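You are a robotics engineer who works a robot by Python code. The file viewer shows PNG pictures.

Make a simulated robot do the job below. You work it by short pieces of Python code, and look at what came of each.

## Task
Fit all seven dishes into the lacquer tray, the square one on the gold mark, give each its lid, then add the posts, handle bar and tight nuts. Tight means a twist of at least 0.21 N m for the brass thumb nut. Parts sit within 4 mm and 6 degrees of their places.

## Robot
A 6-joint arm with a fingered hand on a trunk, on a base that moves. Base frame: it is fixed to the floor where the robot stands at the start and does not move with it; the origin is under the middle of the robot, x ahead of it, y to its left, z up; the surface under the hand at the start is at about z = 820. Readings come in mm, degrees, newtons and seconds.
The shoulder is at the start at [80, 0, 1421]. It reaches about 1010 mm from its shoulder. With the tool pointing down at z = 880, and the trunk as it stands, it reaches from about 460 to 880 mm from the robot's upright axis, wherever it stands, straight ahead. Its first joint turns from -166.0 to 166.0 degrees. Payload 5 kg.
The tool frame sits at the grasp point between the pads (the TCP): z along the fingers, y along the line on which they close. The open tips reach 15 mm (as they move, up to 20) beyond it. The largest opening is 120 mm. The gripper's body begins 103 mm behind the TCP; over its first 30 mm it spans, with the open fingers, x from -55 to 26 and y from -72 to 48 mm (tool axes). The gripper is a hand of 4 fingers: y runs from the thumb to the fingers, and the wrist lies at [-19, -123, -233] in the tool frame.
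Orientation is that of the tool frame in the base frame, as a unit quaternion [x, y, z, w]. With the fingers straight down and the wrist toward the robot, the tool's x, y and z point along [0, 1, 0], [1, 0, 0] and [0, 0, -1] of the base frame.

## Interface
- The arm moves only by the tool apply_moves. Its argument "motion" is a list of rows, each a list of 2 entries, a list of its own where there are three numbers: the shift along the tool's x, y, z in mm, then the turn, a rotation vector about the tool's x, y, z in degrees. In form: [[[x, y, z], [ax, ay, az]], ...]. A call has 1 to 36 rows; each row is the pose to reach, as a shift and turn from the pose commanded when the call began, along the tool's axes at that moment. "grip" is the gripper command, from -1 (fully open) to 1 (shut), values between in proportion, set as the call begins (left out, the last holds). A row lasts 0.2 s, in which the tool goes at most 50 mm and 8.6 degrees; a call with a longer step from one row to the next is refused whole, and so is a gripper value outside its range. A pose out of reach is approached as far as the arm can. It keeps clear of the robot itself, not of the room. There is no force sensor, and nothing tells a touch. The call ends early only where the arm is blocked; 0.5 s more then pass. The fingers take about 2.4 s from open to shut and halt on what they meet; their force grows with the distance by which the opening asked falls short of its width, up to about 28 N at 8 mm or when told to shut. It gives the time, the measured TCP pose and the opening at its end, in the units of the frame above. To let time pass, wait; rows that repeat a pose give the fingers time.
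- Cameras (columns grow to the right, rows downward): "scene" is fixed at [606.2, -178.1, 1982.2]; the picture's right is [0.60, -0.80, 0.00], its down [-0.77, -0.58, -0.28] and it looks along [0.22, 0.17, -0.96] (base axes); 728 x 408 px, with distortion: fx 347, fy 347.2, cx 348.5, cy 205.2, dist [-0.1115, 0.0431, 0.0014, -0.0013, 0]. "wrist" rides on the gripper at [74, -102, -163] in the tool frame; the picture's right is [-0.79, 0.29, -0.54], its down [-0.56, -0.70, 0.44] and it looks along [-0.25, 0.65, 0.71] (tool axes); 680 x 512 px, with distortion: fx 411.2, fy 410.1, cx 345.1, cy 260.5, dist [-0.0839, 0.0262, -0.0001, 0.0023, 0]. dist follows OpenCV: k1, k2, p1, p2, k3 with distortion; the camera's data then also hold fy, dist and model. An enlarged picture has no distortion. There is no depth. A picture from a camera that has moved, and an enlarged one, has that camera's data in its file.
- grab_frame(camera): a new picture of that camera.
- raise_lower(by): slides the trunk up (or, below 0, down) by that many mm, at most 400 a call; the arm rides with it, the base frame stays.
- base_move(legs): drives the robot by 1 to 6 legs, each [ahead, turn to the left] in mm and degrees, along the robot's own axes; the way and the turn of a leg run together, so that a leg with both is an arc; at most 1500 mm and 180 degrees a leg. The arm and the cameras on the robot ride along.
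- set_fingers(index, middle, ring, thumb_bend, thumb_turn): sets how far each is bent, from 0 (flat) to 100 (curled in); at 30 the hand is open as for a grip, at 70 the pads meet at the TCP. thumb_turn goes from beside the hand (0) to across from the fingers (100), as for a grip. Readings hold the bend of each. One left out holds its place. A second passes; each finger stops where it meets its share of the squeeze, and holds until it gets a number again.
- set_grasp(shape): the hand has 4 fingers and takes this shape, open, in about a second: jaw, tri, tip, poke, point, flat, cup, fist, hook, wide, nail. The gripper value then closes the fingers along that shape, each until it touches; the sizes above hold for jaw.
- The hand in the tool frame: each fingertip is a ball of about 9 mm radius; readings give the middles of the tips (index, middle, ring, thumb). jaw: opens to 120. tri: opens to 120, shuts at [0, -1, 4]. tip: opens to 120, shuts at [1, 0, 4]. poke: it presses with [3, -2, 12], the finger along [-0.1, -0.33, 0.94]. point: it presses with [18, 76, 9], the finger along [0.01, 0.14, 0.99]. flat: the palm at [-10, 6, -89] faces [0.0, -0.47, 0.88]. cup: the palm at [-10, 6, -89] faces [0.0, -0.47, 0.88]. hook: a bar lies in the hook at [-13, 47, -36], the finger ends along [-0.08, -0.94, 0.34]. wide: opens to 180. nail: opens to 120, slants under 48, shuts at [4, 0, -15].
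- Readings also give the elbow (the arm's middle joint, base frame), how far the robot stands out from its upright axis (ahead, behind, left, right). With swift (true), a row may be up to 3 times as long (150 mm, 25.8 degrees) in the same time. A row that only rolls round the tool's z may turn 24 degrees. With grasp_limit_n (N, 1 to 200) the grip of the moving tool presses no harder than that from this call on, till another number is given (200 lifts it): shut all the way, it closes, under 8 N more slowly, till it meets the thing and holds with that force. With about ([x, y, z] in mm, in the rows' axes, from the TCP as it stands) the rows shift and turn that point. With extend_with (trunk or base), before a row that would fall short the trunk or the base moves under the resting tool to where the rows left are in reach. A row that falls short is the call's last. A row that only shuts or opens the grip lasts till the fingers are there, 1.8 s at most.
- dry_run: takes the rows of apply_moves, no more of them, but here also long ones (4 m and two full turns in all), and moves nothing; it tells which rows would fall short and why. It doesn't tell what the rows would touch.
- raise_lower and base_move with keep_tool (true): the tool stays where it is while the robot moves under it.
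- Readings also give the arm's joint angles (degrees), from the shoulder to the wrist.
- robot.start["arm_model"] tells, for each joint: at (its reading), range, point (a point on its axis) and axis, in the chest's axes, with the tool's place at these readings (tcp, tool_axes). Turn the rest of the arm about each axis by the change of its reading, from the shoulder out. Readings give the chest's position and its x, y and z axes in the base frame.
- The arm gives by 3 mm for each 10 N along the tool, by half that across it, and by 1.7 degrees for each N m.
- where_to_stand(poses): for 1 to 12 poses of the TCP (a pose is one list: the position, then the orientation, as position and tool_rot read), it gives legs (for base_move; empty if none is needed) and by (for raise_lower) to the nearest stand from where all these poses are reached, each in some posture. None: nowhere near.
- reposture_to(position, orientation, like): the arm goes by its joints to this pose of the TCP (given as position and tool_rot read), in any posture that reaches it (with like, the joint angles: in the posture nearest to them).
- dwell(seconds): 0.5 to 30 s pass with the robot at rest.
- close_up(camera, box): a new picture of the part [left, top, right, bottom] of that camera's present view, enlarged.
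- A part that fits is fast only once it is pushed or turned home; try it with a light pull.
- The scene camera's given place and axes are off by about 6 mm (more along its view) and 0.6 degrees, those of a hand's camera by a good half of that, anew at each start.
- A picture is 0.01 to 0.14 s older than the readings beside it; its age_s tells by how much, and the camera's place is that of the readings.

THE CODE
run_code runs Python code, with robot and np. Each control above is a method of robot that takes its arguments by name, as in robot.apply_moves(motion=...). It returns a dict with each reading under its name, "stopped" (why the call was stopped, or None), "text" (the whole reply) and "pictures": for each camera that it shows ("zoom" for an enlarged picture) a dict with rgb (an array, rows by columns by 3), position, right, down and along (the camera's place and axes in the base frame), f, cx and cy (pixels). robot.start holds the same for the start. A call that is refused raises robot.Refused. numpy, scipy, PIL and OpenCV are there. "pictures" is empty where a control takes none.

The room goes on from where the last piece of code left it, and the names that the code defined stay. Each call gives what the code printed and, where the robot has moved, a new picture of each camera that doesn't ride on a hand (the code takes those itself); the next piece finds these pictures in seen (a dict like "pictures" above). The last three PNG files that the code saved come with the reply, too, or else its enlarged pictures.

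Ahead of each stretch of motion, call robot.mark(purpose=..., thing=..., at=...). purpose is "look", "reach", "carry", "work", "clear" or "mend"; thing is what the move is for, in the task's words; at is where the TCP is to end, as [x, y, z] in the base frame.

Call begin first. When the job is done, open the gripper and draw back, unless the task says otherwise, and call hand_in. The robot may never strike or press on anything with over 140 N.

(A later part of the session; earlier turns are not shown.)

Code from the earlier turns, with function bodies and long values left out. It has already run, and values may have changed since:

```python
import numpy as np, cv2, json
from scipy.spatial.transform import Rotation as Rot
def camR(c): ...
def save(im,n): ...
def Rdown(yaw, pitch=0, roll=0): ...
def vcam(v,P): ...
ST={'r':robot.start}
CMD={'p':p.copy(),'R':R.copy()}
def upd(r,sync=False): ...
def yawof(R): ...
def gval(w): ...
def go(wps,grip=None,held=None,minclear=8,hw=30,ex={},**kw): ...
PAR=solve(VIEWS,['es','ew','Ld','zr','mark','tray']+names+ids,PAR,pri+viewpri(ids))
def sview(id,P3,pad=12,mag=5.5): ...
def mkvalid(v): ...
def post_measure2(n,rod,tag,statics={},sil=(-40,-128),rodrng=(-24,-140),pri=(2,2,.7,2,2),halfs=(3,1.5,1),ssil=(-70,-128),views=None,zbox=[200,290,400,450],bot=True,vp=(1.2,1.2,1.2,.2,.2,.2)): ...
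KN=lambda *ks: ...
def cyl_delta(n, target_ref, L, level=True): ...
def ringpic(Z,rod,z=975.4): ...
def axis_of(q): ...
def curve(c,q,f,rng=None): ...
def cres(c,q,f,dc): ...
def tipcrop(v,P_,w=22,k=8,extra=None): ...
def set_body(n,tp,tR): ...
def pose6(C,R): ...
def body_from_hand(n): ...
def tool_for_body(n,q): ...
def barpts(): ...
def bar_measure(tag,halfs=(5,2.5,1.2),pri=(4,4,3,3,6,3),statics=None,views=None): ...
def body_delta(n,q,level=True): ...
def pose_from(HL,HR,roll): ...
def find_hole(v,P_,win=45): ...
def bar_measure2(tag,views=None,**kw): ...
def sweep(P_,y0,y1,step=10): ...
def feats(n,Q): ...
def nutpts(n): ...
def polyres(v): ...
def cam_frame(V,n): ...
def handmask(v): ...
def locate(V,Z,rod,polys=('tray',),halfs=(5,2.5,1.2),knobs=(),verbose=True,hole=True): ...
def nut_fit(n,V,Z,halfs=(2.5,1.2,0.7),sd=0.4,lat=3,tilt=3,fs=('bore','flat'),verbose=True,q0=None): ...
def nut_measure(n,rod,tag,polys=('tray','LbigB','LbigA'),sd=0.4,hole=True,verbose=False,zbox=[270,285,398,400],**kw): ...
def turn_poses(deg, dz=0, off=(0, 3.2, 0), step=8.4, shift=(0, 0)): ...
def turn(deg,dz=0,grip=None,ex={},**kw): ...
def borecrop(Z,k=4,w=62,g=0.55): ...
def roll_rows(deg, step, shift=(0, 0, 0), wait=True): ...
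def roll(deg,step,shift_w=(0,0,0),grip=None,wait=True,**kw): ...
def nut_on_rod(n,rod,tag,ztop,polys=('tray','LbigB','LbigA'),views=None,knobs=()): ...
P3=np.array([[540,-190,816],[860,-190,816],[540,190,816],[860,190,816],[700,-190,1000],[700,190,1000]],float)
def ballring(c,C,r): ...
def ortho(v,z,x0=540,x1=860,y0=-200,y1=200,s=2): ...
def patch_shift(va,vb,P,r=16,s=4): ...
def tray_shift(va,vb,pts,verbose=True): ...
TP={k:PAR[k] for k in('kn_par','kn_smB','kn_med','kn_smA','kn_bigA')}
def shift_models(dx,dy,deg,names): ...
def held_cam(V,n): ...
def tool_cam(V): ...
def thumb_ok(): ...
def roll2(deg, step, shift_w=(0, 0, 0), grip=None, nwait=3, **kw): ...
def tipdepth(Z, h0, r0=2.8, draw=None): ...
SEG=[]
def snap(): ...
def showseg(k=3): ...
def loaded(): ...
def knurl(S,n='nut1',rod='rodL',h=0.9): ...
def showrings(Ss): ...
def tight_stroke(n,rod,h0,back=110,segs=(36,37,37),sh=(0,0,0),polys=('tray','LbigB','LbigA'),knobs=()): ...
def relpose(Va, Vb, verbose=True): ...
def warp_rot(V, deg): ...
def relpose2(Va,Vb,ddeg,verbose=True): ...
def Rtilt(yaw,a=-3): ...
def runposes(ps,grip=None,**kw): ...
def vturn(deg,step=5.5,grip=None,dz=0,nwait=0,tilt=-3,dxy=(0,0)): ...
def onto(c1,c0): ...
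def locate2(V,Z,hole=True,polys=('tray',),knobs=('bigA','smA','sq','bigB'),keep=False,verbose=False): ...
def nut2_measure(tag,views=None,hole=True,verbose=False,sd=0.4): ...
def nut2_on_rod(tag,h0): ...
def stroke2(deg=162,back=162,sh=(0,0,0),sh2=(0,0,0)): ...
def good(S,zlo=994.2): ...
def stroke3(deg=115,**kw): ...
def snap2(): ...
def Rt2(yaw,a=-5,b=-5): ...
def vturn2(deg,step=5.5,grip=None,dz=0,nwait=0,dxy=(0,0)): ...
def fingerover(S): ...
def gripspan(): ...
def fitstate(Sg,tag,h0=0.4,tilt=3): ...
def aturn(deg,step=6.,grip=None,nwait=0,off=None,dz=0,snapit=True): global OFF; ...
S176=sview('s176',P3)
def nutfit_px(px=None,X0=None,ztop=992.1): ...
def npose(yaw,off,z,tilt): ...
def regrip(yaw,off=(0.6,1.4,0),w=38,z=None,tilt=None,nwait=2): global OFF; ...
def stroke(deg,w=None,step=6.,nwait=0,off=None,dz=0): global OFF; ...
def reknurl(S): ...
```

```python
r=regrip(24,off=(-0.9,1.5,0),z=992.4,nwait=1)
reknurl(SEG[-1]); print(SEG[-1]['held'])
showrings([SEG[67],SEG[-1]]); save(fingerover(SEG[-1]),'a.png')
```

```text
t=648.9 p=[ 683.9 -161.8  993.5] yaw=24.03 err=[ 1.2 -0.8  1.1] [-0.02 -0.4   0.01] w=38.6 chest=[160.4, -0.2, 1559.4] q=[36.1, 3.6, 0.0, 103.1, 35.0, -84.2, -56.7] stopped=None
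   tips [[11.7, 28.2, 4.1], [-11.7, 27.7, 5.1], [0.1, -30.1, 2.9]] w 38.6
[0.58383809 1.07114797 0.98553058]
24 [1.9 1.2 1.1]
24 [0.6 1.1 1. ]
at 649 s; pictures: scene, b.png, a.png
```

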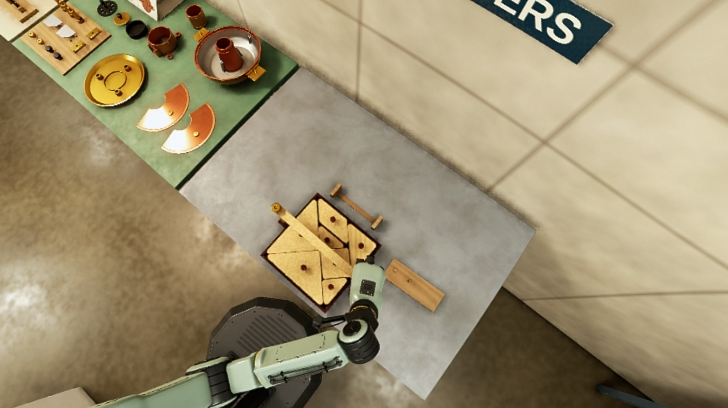

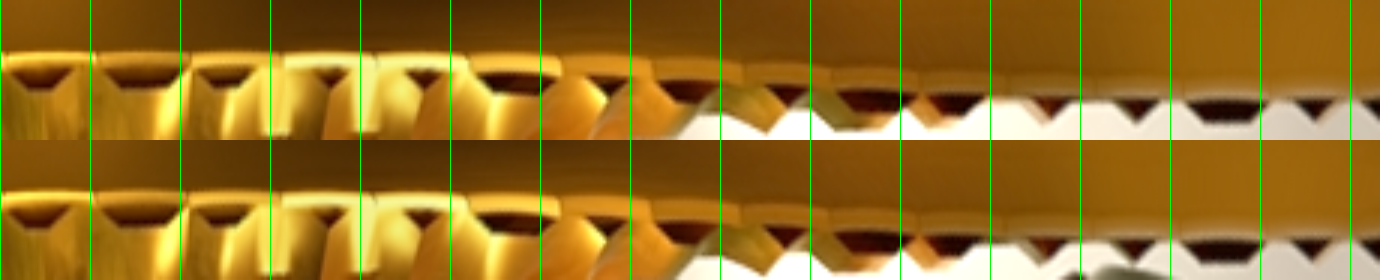

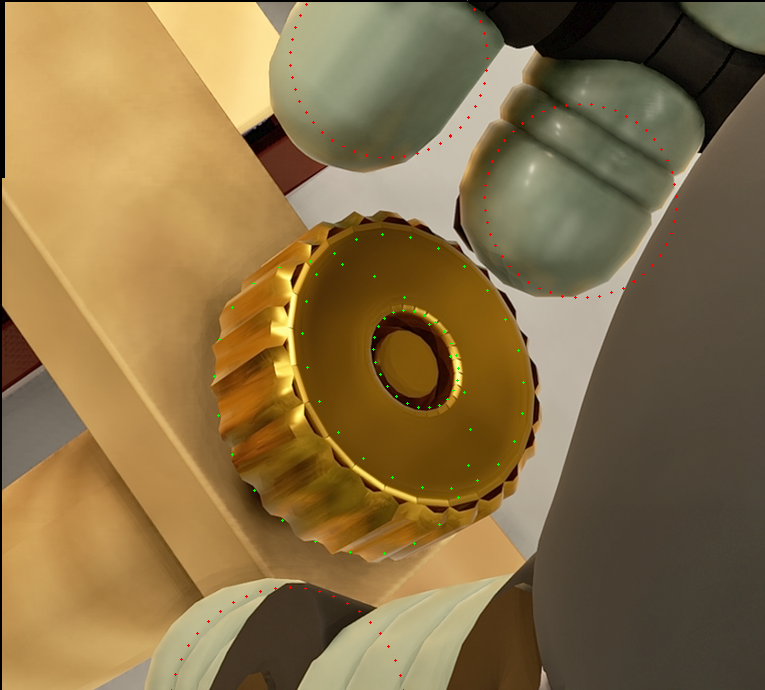

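```python
r=stroke(33,w=11,nwait=4,off=(0.3,1.2,0),dz=-0.6,step=6.6)
reknurl(SEG[-1])
showrings(SEG[-2:]); save(fingerover(SEG[-1]),'a.png')
```

```text
t=651.6 p=[ 685.  -159.4  993.5] yaw=-8.61 err=[1.8 2.  1.7] [0.22 0.   0.41] w=14.4 chest=[159.0, 0.6, 1560.4] q=[27.8, -4.4, 0.0, 112.0, 13.5, -68.8, -19.5] stopped=None
   tips [[11.8, 14.3, 4.1], [-12.2, 14.9, 3.1], [-5.2, -15.1, 1.7]] w 14.4
   bend [67.0, 67.0, 100.0, 64.0, 100.0]
24 [0.6 1.1 1. ]
-9 [-1.6  1.7  0.9]
at 652 s; pictures: scene, b.png, a.png
```

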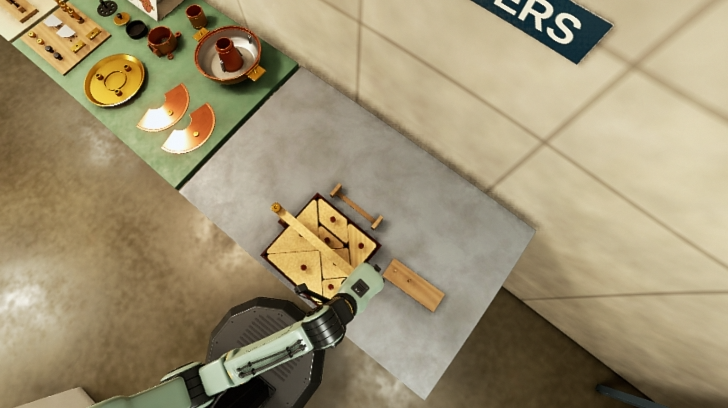

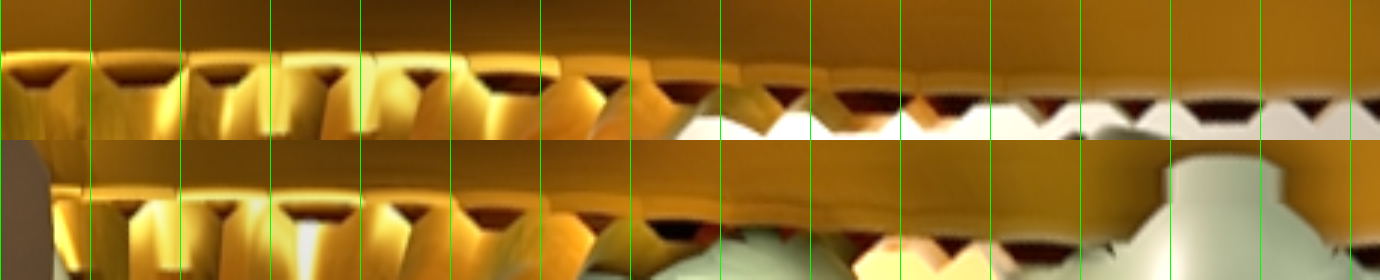

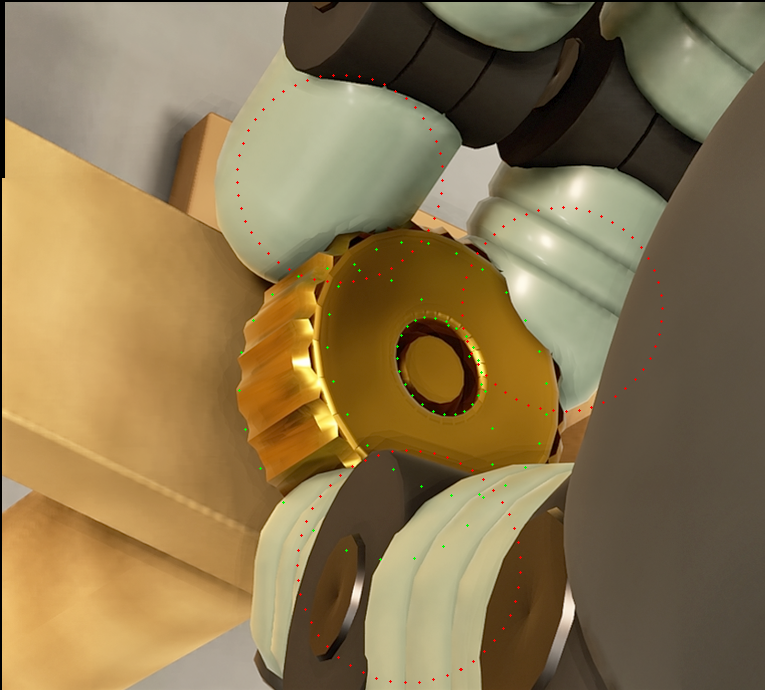

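```python
r=stroke(7,off=(0.2,1.2,0),dz=-0.1,step=7)
reknurl(SEG[-1])
showrings(SEG[-3:]); save(fingerover(SEG[-1]),'a.png')
x=relpose2(SEG[-2]['V'],SEG[-1]['V'],-7)
```

```text
t=652.3 p=[ 684.  -159.5  994.2] yaw=-15.46 err=[0.8 1.6 2.5] [-0.01 -0.42  0.55] w=14.4 chest=[159.1, 0.4, 1560.4] q=[25.2, -5.4, 0.0, 112.9, 7.0, -66.7, -10.0] stopped=None
   tips [[12.9, 15.1, 3.6], [-11.5, 14.3, 4.1], [-6.0, -17.1, 1.8]] w 14.4
   bend [66.0, 67.0, 100.0, 64.0, 100.0]
24 [0.6 1.1 1. ]
-9 [-1.6  1.7  0.9]
-16 [-1.3  1.3  0.9]
174 dTCP [ 0.22 -0.21  0.03] drot [-0.273 -0.457 -6.862] excess 0.138 res 1.11
at 652 s; pictures: scene, b.png, a.png
```

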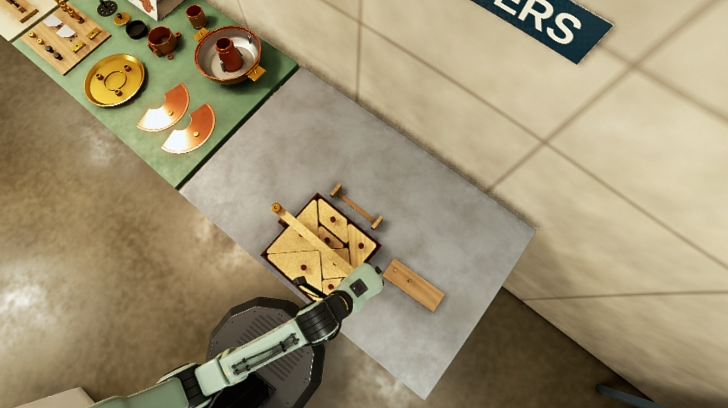

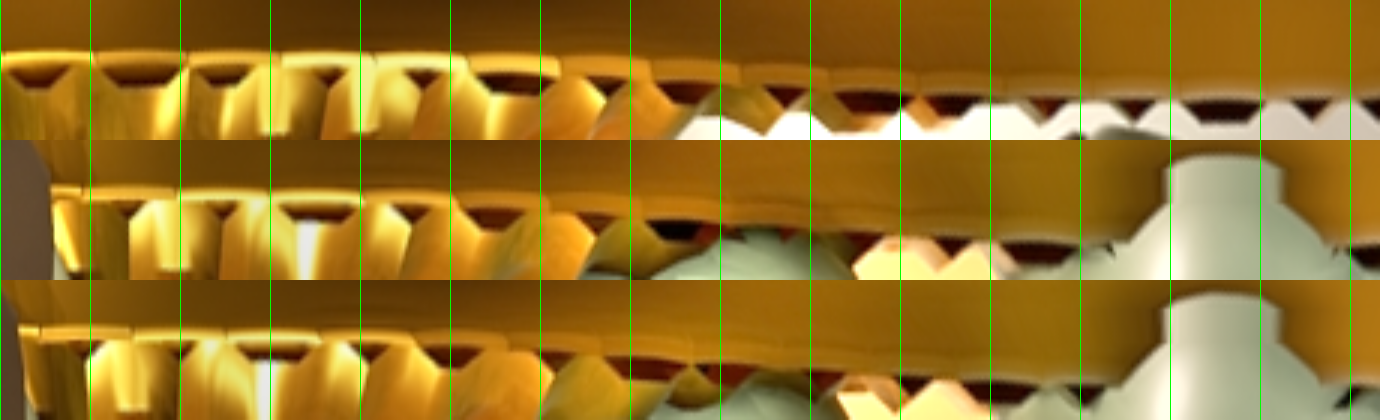

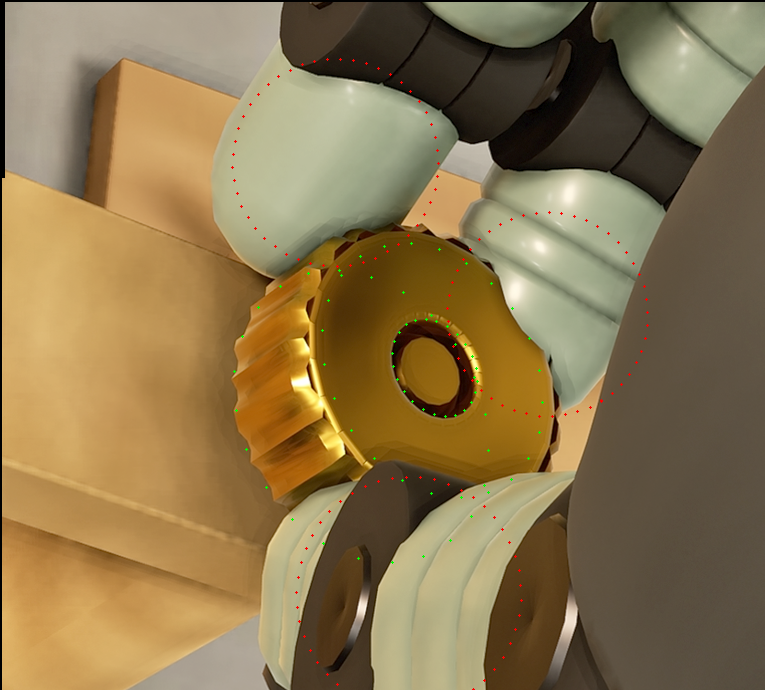

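```python
r=stroke(7,off=(0.0,1.2,0),dz=-0.1,step=7)
reknurl(SEG[-1])
showrings(SEG[-3:]); save(fingerover(SEG[-1]),'a.png')
x=relpose2(SEG[-2]['V'],SEG[-1]['V'],-7)
```

```text
t=653.0 p=[ 684.5 -162.   995.2] yaw=-22.69 err=[ 1.2 -1.2  3.6] [-0.02 -0.38  0.32] w=14.2 chest=[159.3, -0.1, 1560.6] q=[22.3, -5.9, 0.0, 113.4, -0.2, -66.1, 0.5] stopped=None
   tips [[12.1, 16.2, 4.8], [-12.0, 13.4, 3.9], [-6.0, -17.1, 1.8]] w 14.2
   bend [65.0, 68.0, 100.0, 64.0, 100.0]
-9 [-1.6  1.7  0.9]
-16 [-1.3  1.3  0.9]
-23 [0.2 0.8 0.9]
145 dTCP [ 1.24 -1.75  0.98] drot [ 0.257  0.652 -7.357] excess -0.357 res 1.13
at 653 s; pictures: scene, b.png, a.png
```

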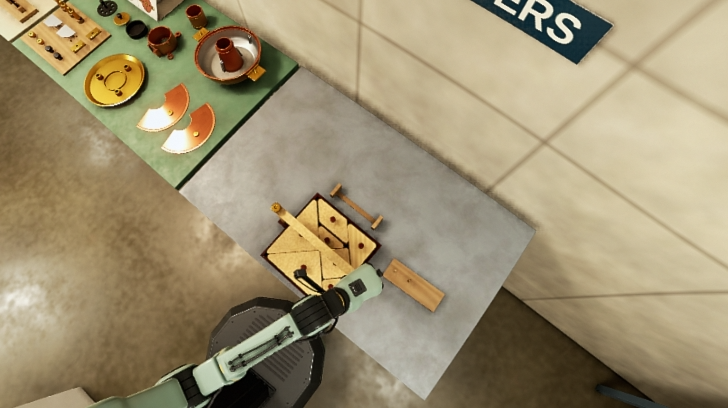

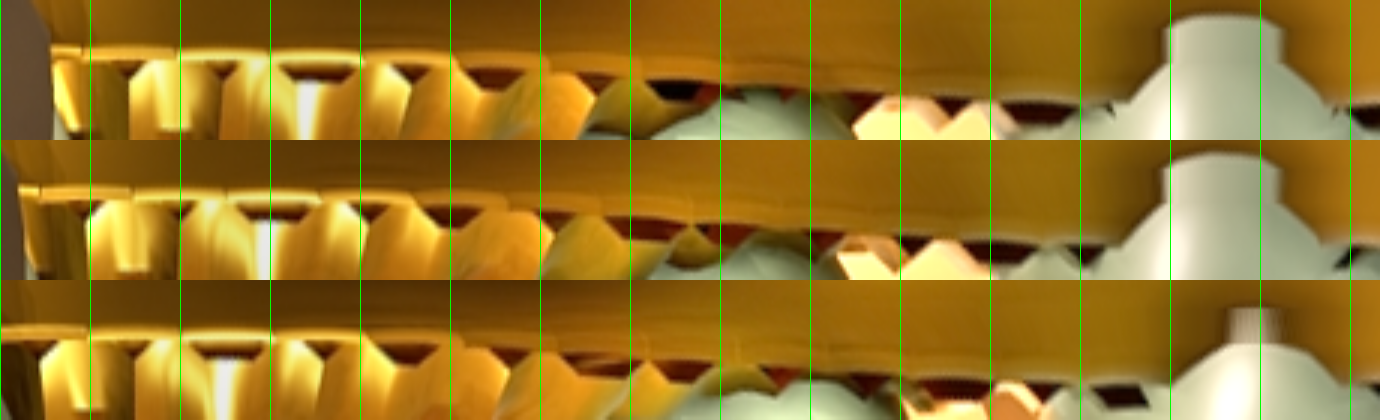

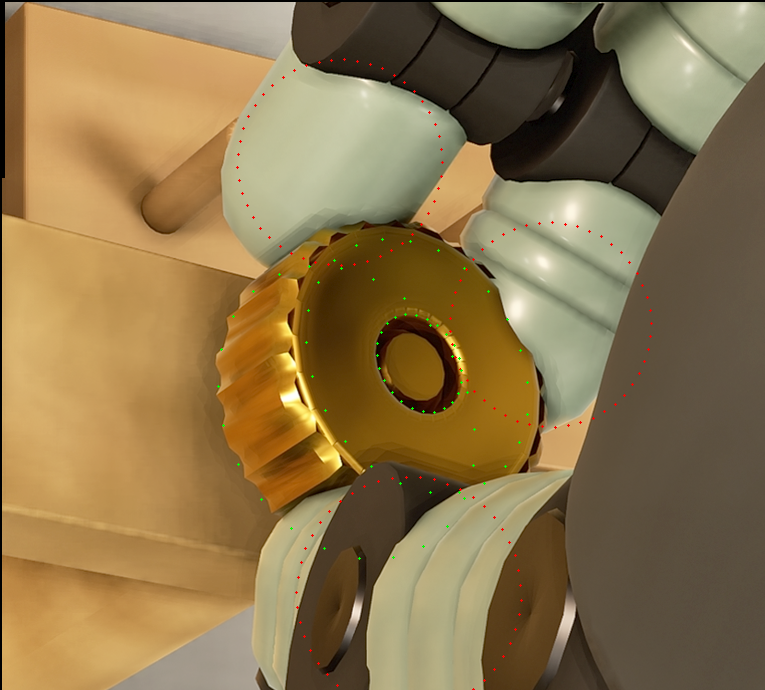

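```python
r=robot.apply_moves(motion=[[[0,0,0],[0,0,0]]],grip=gval(38)); upd(r)
snap(); SEG[-1]['yaw']=ST['yaw']; reknurl(SEG[-1])
n=len(SEG)-1
for b in (n-1,n-2,n-3,65,66,62):
    print(b,SEG[b]['yaw'],end=' '); relpose2(SEG[n]['V'],SEG[b]['V'],SEG[b]['yaw']-SEG[n]['yaw'])
showrings(SEG[-2:]); save(fingerover(SEG[-1]),'a.png')
S180=sview('s180',P3); print(tray_shift(S176,S180,TP,verbose=False))
```

```text
t=654.7 p=[ 685.4 -161.8  993.2] yaw=-22.85 err=[ 2.1 -1.   1.6] [-0.01 -0.38  0.16] w=39.5 chest=[160.3, 0.2, 1559.8] q=[22.3, -5.9, 0.0, 113.3, -0.3, -66.0, 0.6] stopped=None
   tips [[11.4, 28.0, 5.1], [-12.7, 27.8, 4.0], [-0.8, -29.0, 2.8]] w 39.5
73 -23 139 dTCP [-0.56  0.17  0.61] drot [-0.048 -0.099  0.038] excess 0.038 res 0.17
72 -16 137 dTCP [-0.58  1.82  0.62] drot [-0.177 -0.043  7.233] excess 0.233 res 1.07
71 -9 136 dTCP [-0.83  1.5   0.27] drot [ 0.384  0.322 14.118] excess 0.118 res 1.83
65 -19 137 dTCP [-1.81  1.09  0.77] drot [-0.084  0.314  4.501] excess 0.501 res 0.84
66 -37 105 dTCP [-2.5   2.44  0.42] drot [ -0.358  -0.586 -12.977] excess 1.023 res 2.83
62 -36 105 dTCP [-1.71  0.99  1.16] drot [ -0.107  -0.303 -13.   ] excess 0.0 res 2.36
-23 [0.2 0.8 0.9]
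-23 [-0.2  1.   0.7]
shift [ 0.03 -0.02] rot 0.0 res 0.07
[ 3.19306850e-02 -1.57877756e-02  1.29102368e-05]
at 655 s; pictures: scene, b.png, a.png
```

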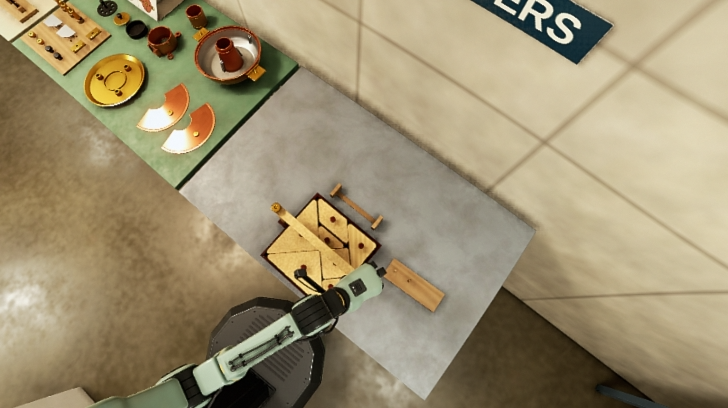

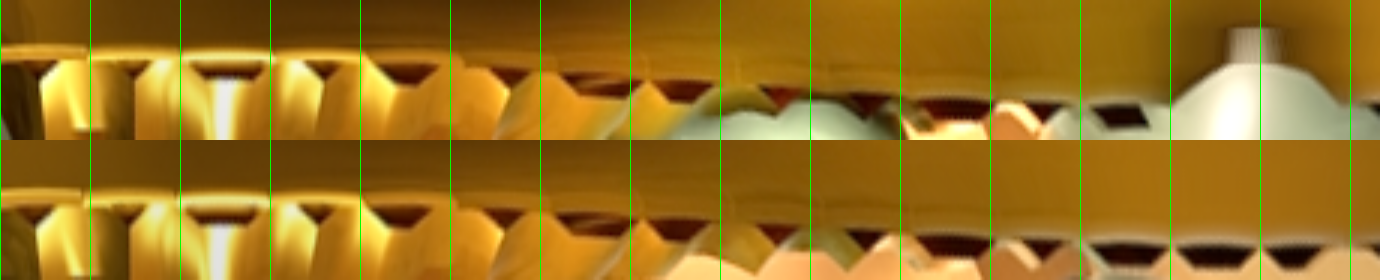

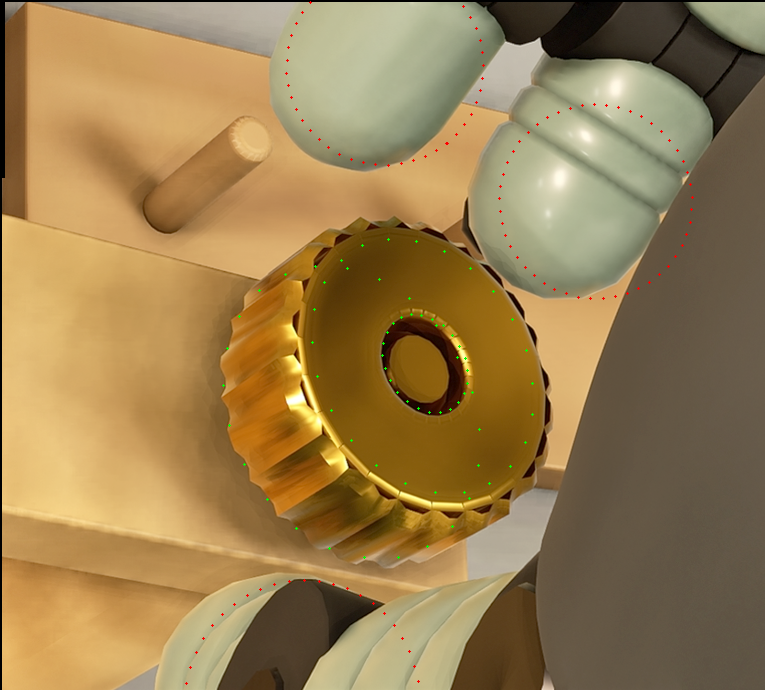

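```python
r=regrip(-9,off=(1.4,1.6,0),z=992.3,nwait=0)
reknurl(SEG[-1])
r=stroke(24,w=14,nwait=3,off=(1.5,1.3,0),dz=-0.4,step=6)
reknurl(SEG[-1])
showrings(SEG[-2:]+[SEG[66]]); save(fingerover(SEG[-1]),'a.png')
n=len(SEG)-1
for a in (62,74): 
    print(a,end=' '); relpose2(SEG[a]['V'],SEG[n]['V'],SEG[n]['yaw']-SEG[a]['yaw'])
```

```text
t=655.6 p=[ 684.4 -161.5  993.5] yaw=-8.68 err=[1.8 0.9 1.2] [-0.14 -0.46  0.31] w=39.5 chest=[160.3, -0.1, 1559.8] q=[28.0, -4.6, 0.0, 112.1, 13.5, -68.2, -19.8] stopped=None
   tips [[11.4, 28.0, 5.1], [-12.7, 27.8, 4.0], [-0.1, -28.8, 4.0]] w 39.5
t=658.1 p=[ 683.9 -159.7  992.6] yaw=-32.72 err=[1.4 2.1 0.7] [-0.01 -0.3   0.29] w=19.5 chest=[159.8, 1.7, 1559.7] q=[18.2, -5.9, 0.0, 113.5, -10.1, -67.6, 15.1] stopped=None
   tips [[11.3, 15.9, 4.1], [-12.0, 16.7, 3.5], [-4.5, -19.1, 2.2]] w 19.5
   bend [66.0, 65.0, 100.0, 62.0, 100.0]
-9 [1.2 2.1 1. ]
-33 [-0.4  1.6  1. ]
-37 [-0.8  2.5  1.2]
62 94 dTCP [ 0.02  0.64 -0.55] drot [-0.07   0.028  3.232] excess 0.232 res 0.49
74 112 dTCP [-0.43 -2.01  0.27] drot [ 1.546  0.478 -9.906] excess 0.094 res 2.22
at 658 s; pictures: scene, b.png, a.png
```

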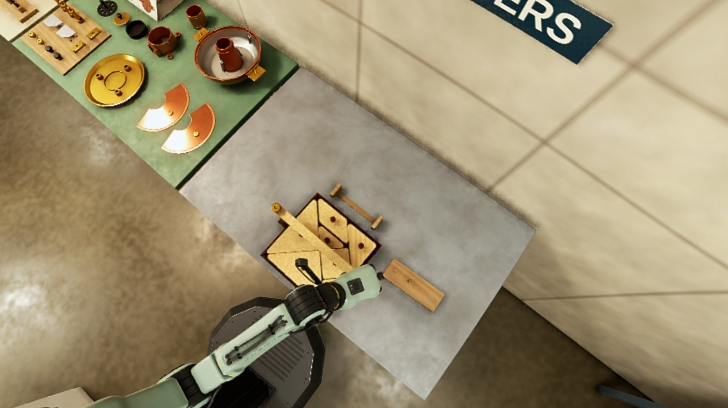

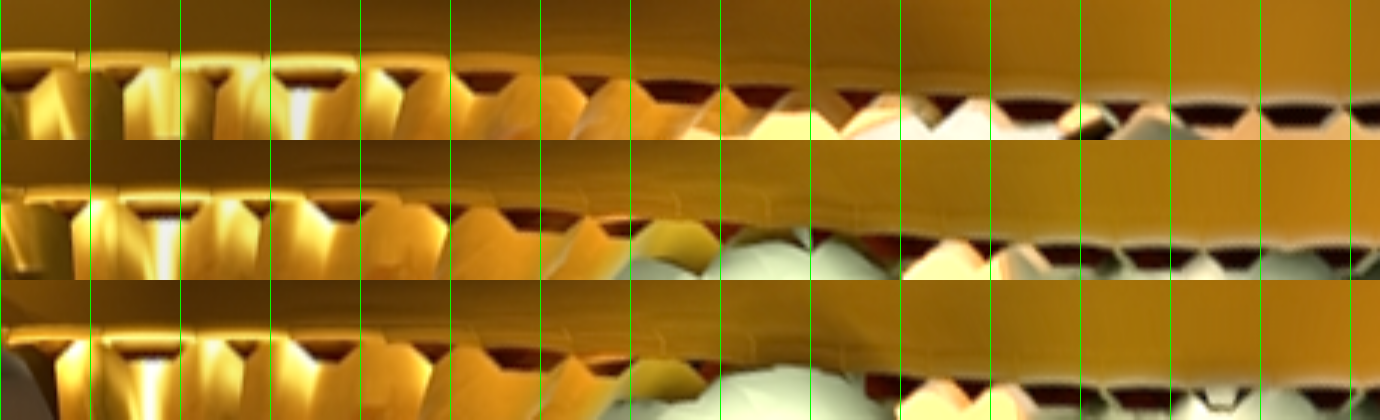

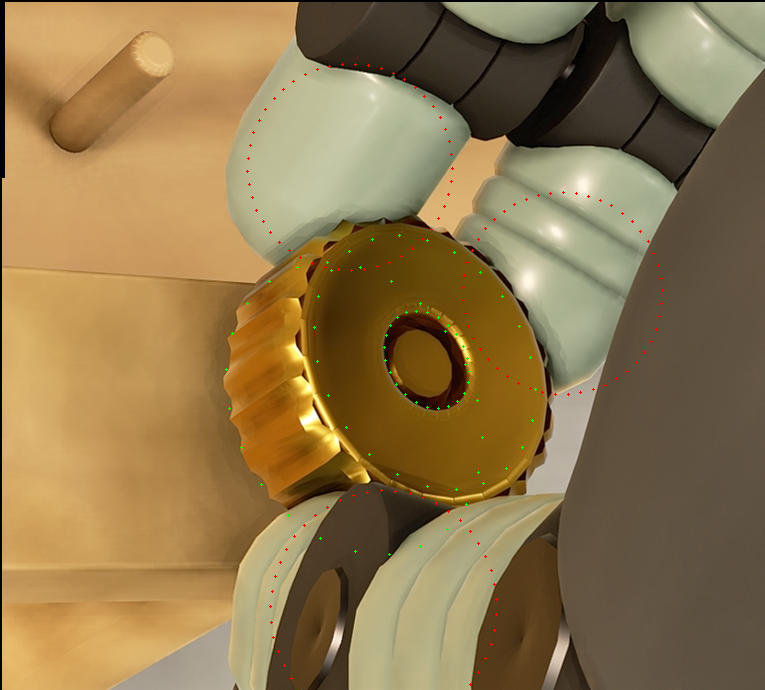

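```python
r=stroke(8,off=(1.3,1.2,0),dz=0,step=4)
reknurl(SEG[-1])
showrings(SEG[-2:]+[SEG[66]]); save(fingerover(SEG[-1]),'a.png')
n=len(SEG)-1
for a in (62,n-1): 
    print(a,end=' '); relpose2(SEG[a]['V'],SEG[n]['V'],SEG[n]['yaw']-SEG[a]['yaw'])
```

```text
t=659.0 p=[ 684.7 -160.4  992.4] yaw=-40.66 err=[2.  1.  0.5] [-0.32 -0.2   0.33] w=19.2 chest=[160.8, 1.7, 1560.7] q=[14.6, -5.3, 0.0, 112.9, -18.0, -70.4, 26.4] stopped=None
   tips [[12.0, 14.8, 3.9], [-12.3, 17.5, 4.1], [-4.5, -17.9, 2.0]] w 19.2
   bend [66.0, 64.0, 100.0, 63.0, 100.0]
-33 [-0.4  1.6  1. ]
-41 [-1.5  1.8  1.1]
-37 [-0.8  2.5  1.2]
62 88 dTCP [ 1.01  0.31 -0.64] drot [ 0.31   0.362 -4.647] excess 0.353 res 0.99
76 90 dTCP [ 0.65 -0.74 -1.03] drot [ 0.587  0.221 -7.926] excess 0.074 res 1.54
at 659 s; pictures: scene, b.png, a.png
```

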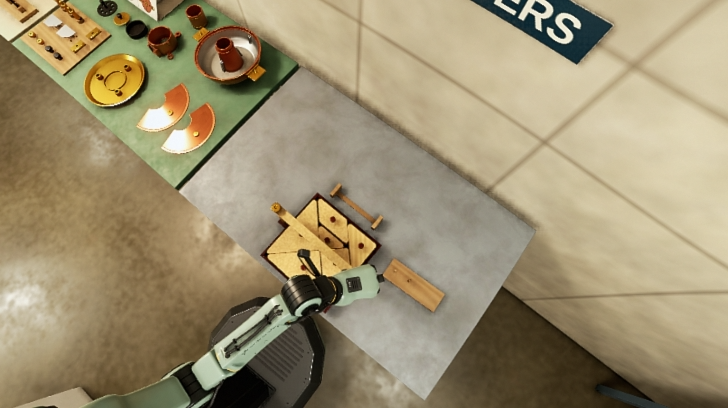

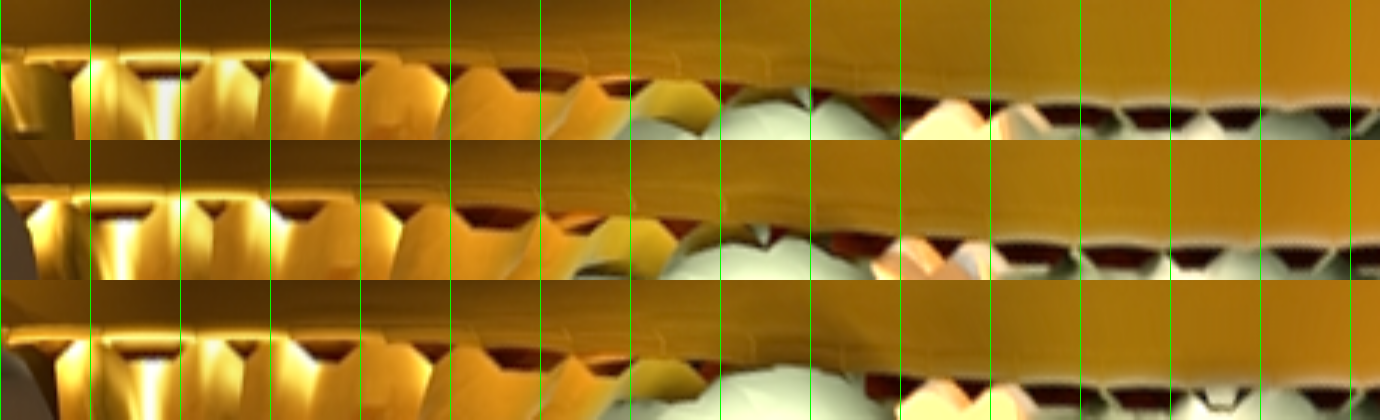

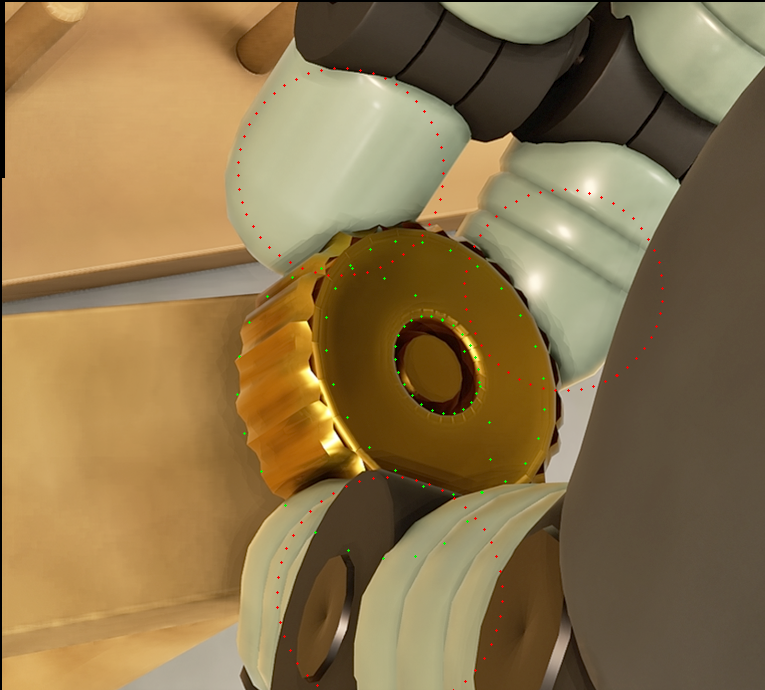

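```python
r=stroke(5,w=10,nwait=1,off=(-0.2,1.8,0),dz=0.3,step=5)
reknurl(SEG[-1])
showrings(SEG[-3:]); save(fingerover(SEG[-1]),'a.png')
n=len(SEG)-1
for a in (n-1,): 
    print(a,end=' '); relpose2(SEG[a]['V'],SEG[n]['V'],SEG[n]['yaw']-SEG[a]['yaw'])
```

```text
t=659.9 p=[ 684.8 -160.1  992.1] yaw=-45.55 err=[ 1.5 -0.3 -0.1] [-0.17 -0.41  0.46] w=17.4 chest=[159.5, 0.3, 1558.9] q=[12.4, -4.8, 0.0, 112.3, -22.2, -72.4, 33.2] stopped=None
   tips [[12.1, 14.2, 3.8], [-10.6, 19.6, 4.5], [-6.2, -16.8, 1.9]] w 17.4
   bend [67.0, 64.0, 100.0, 63.0, 100.0]
-33 [-0.4  1.6  1. ]
-41 [-1.5  1.8  1.1]
-46 [-2.1  2.   0.8]
77 66 dTCP [0.46 1.9  1.44] drot [-0.368 -0.257 -4.948] excess 0.052 res 0.69
at 660 s; pictures: scene, b.png, a.png
```

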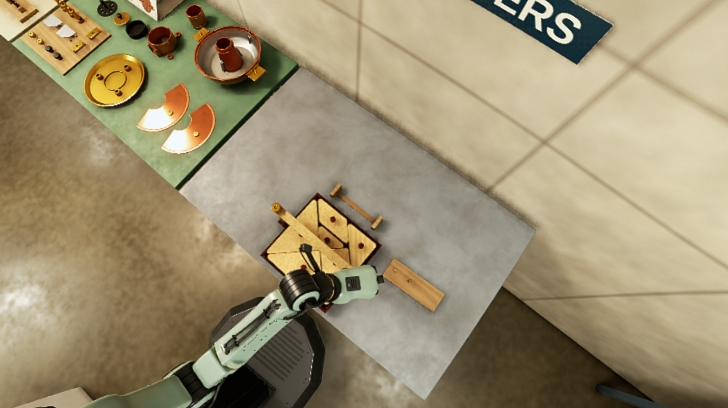

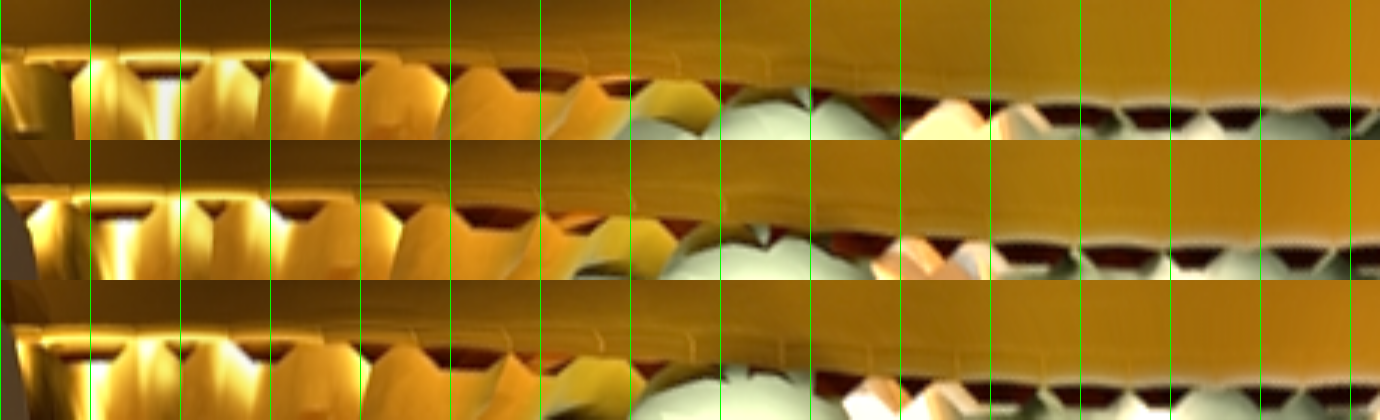

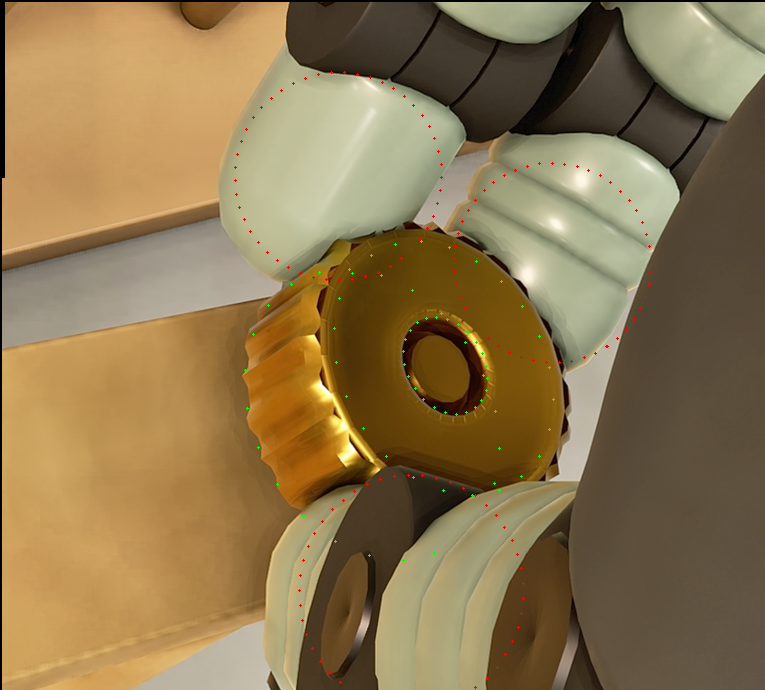

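```python
r=stroke(7,off=(0.2,1.8,0),dz=0,step=7)
reknurl(SEG[-1])
showrings(SEG[-3:]); save(fingerover(SEG[-1]),'a.png')
n=len(SEG)-1
for a in (n-1,): 
    print(a,end=' '); relpose2(SEG[a]['V'],SEG[n]['V'],SEG[n]['yaw']-SEG[a]['yaw'])
```

```text
t=660.5 p=[ 685.6 -158.4  993.2] yaw=-52.41 err=[2.4 1.5 1. ] [-0.33 -0.44  0.6 ] w=17.0 chest=[160.9, 0.3, 1560.1] q=[10.0, -3.6, 0.0, 111.1, -27.3, -75.9, 41.7] stopped=None
   tips [[12.3, 12.8, 3.3], [-12.3, 19.0, 5.4], [-8.1, -15.6, 1.2]] w 17.0
   bend [68.0, 64.0, 100.0, 63.0, 100.0]
-41 [-1.5  1.8  1.1]
-46 [-2.1  2.   0.8]
-53 [-3.   1.8  0.8]
78 73 dTCP [ 0.46  0.31 -0.09] drot [ 0.026 -0.39  -6.587] excess 0.413 res 1.0
at 661 s; pictures: scene, b.png, a.png
```

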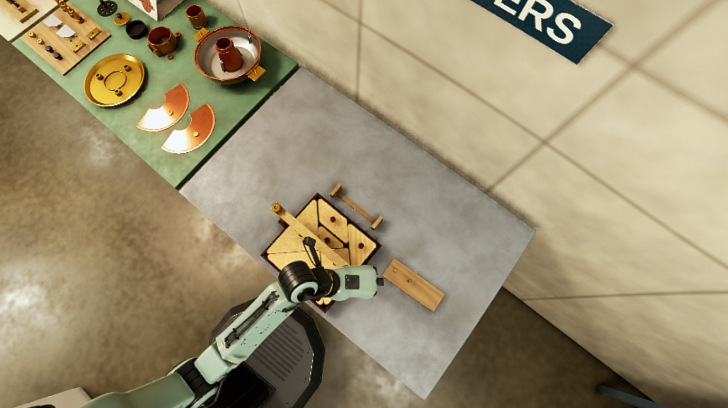

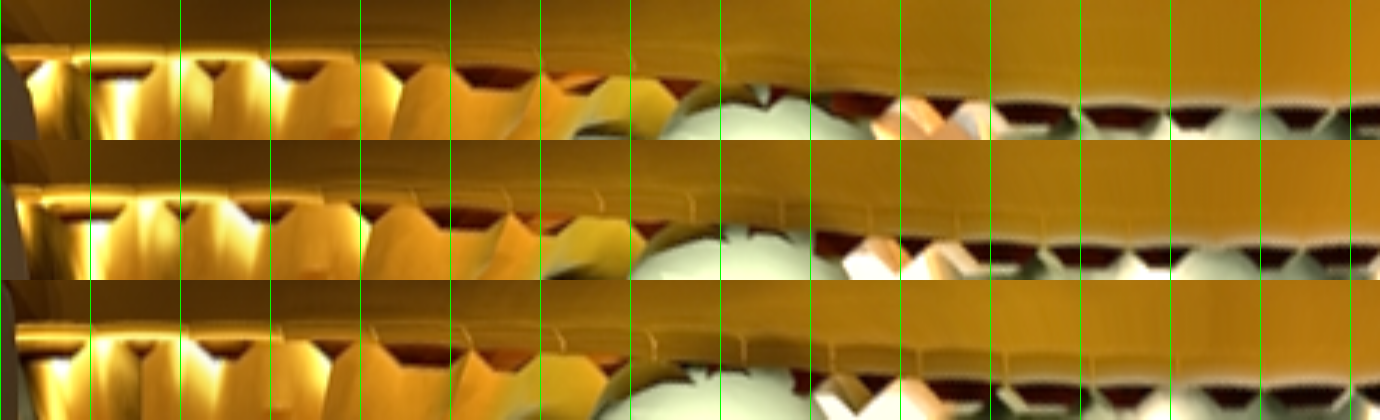

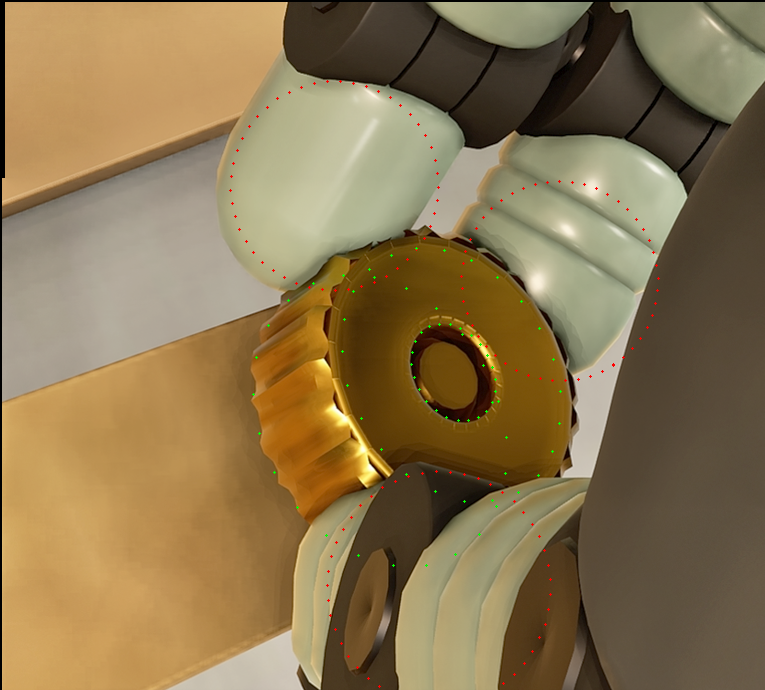

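```python
robot.mark(purpose='clear',thing='brass thumb nut',at=[float(x) for x in CMD['p']+[0,0,60]])
r=robot.apply_moves(motion=[[[0,0,0],[0,0,0]]],grip=gval(44)); upd(r)
snap(); SEG[-1]['yaw']=ST['yaw']; reknurl(SEG[-1])
n=len(SEG)-1
for b in (n-1,n-2):
    print(b,SEG[b]['yaw'],end=' '); relpose2(SEG[n]['V'],SEG[b]['V'],SEG[b]['yaw']-SEG[n]['yaw'])
showrings(SEG[-2:]); save(fingerover(SEG[-1]),'a.png')
S181=sview('s181',P3); print(tray_shift(S176,S181,TP,verbose=False))
```

```text
t=662.0 p=[ 683.3 -158.2  993.5] yaw=-52.77 err=[0.1 1.7 1.3] [-0.25 -0.31  0.24] w=44.4 chest=[159.9, 0.7, 1560.5] q=[9.9, -3.6, 0.0, 111.2, -27.5, -76.4, 42.0] stopped=None
   tips [[10.7, 31.0, 3.8], [-10.8, 31.0, 3.6], [-1.4, -31.8, 3.7]] w 44.4
79 -53 73 dTCP [ 2.23  0.52 -0.81] drot [-0.058 -0.116  0.529] excess 0.529 res 0.27
78 -46 71 dTCP [ 1.79 -0.05 -0.68] drot [0.12  0.345 7.077] excess 0.077 res 0.5
-53 [-3.   1.8  0.8]
-53 [-0.5  2.3  0.6]
shift [0.02 0.  ] rot -0.01 res 0.16
[ 0.02221641  0.00146866 -0.00019907]
at 662 s; pictures: scene, b.png, a.png
```

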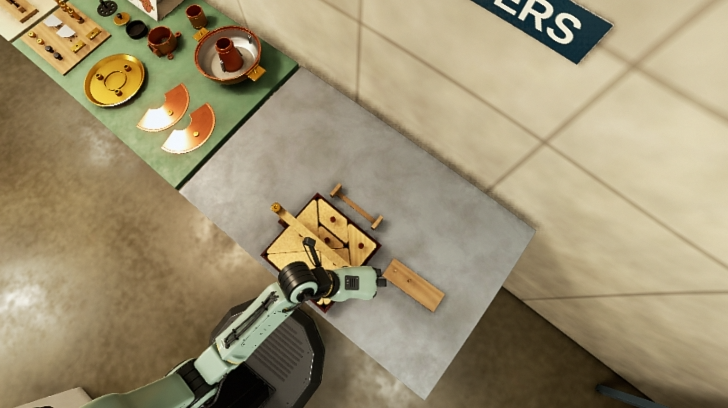

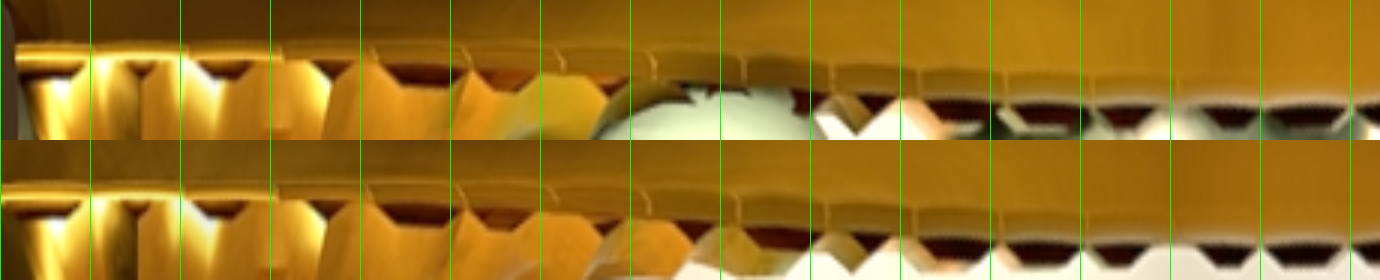

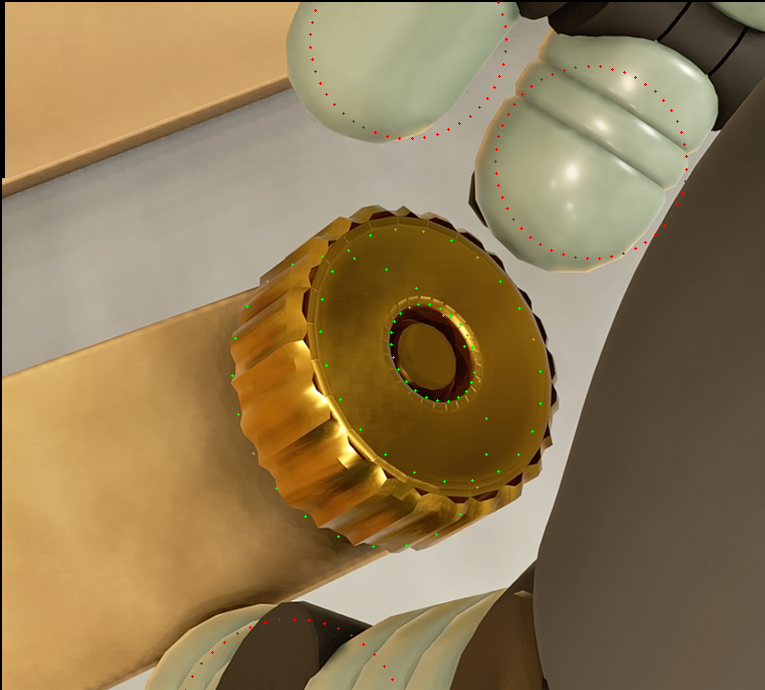

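```python
p0=CMD['p'].copy(); pe=np.array([590.,-320.,1110.])
robot.mark(purpose='clear',thing='brass thumb nut',at=[float(x) for x in pe])
r=go([(p0+[0,0,75],Rtilt(-53,-3),120),(pe,Rdown(-45))],grip=-1,minclear=-50,blend=30)
S182=sview('s182',P3); save(S182['c']['rgb'],'a.png')
print(tray_shift(S176,S182,TP,verbose=False))
```

```text
check n=9 ikerr=0.0 rodclear=6 elbowclear=350 qmin=[ 10.  -3. 113. -27. -92.   0.] qmax=[ 45.   4. 126.  -0. -79.  41.] dq=8
   armclear 225
t=664.3 p=[ 592.7 -320.6 1110.6] yaw=-44.72 err=[ 2.7 -0.6  0.6] [-0.17 -0.19  0.28] w=113.0 chest=[159.7, 0.8, 1560.5] q=[44.6, 3.9, 0.0, 125.8, -0.1, -92.4, 0.2] stopped=None
shift [-0.   -0.04] rot -0.01 res 0.3
[-0.0031327  -0.04129954 -0.00023716]
at 668 s; pictures: scene, a.png
```

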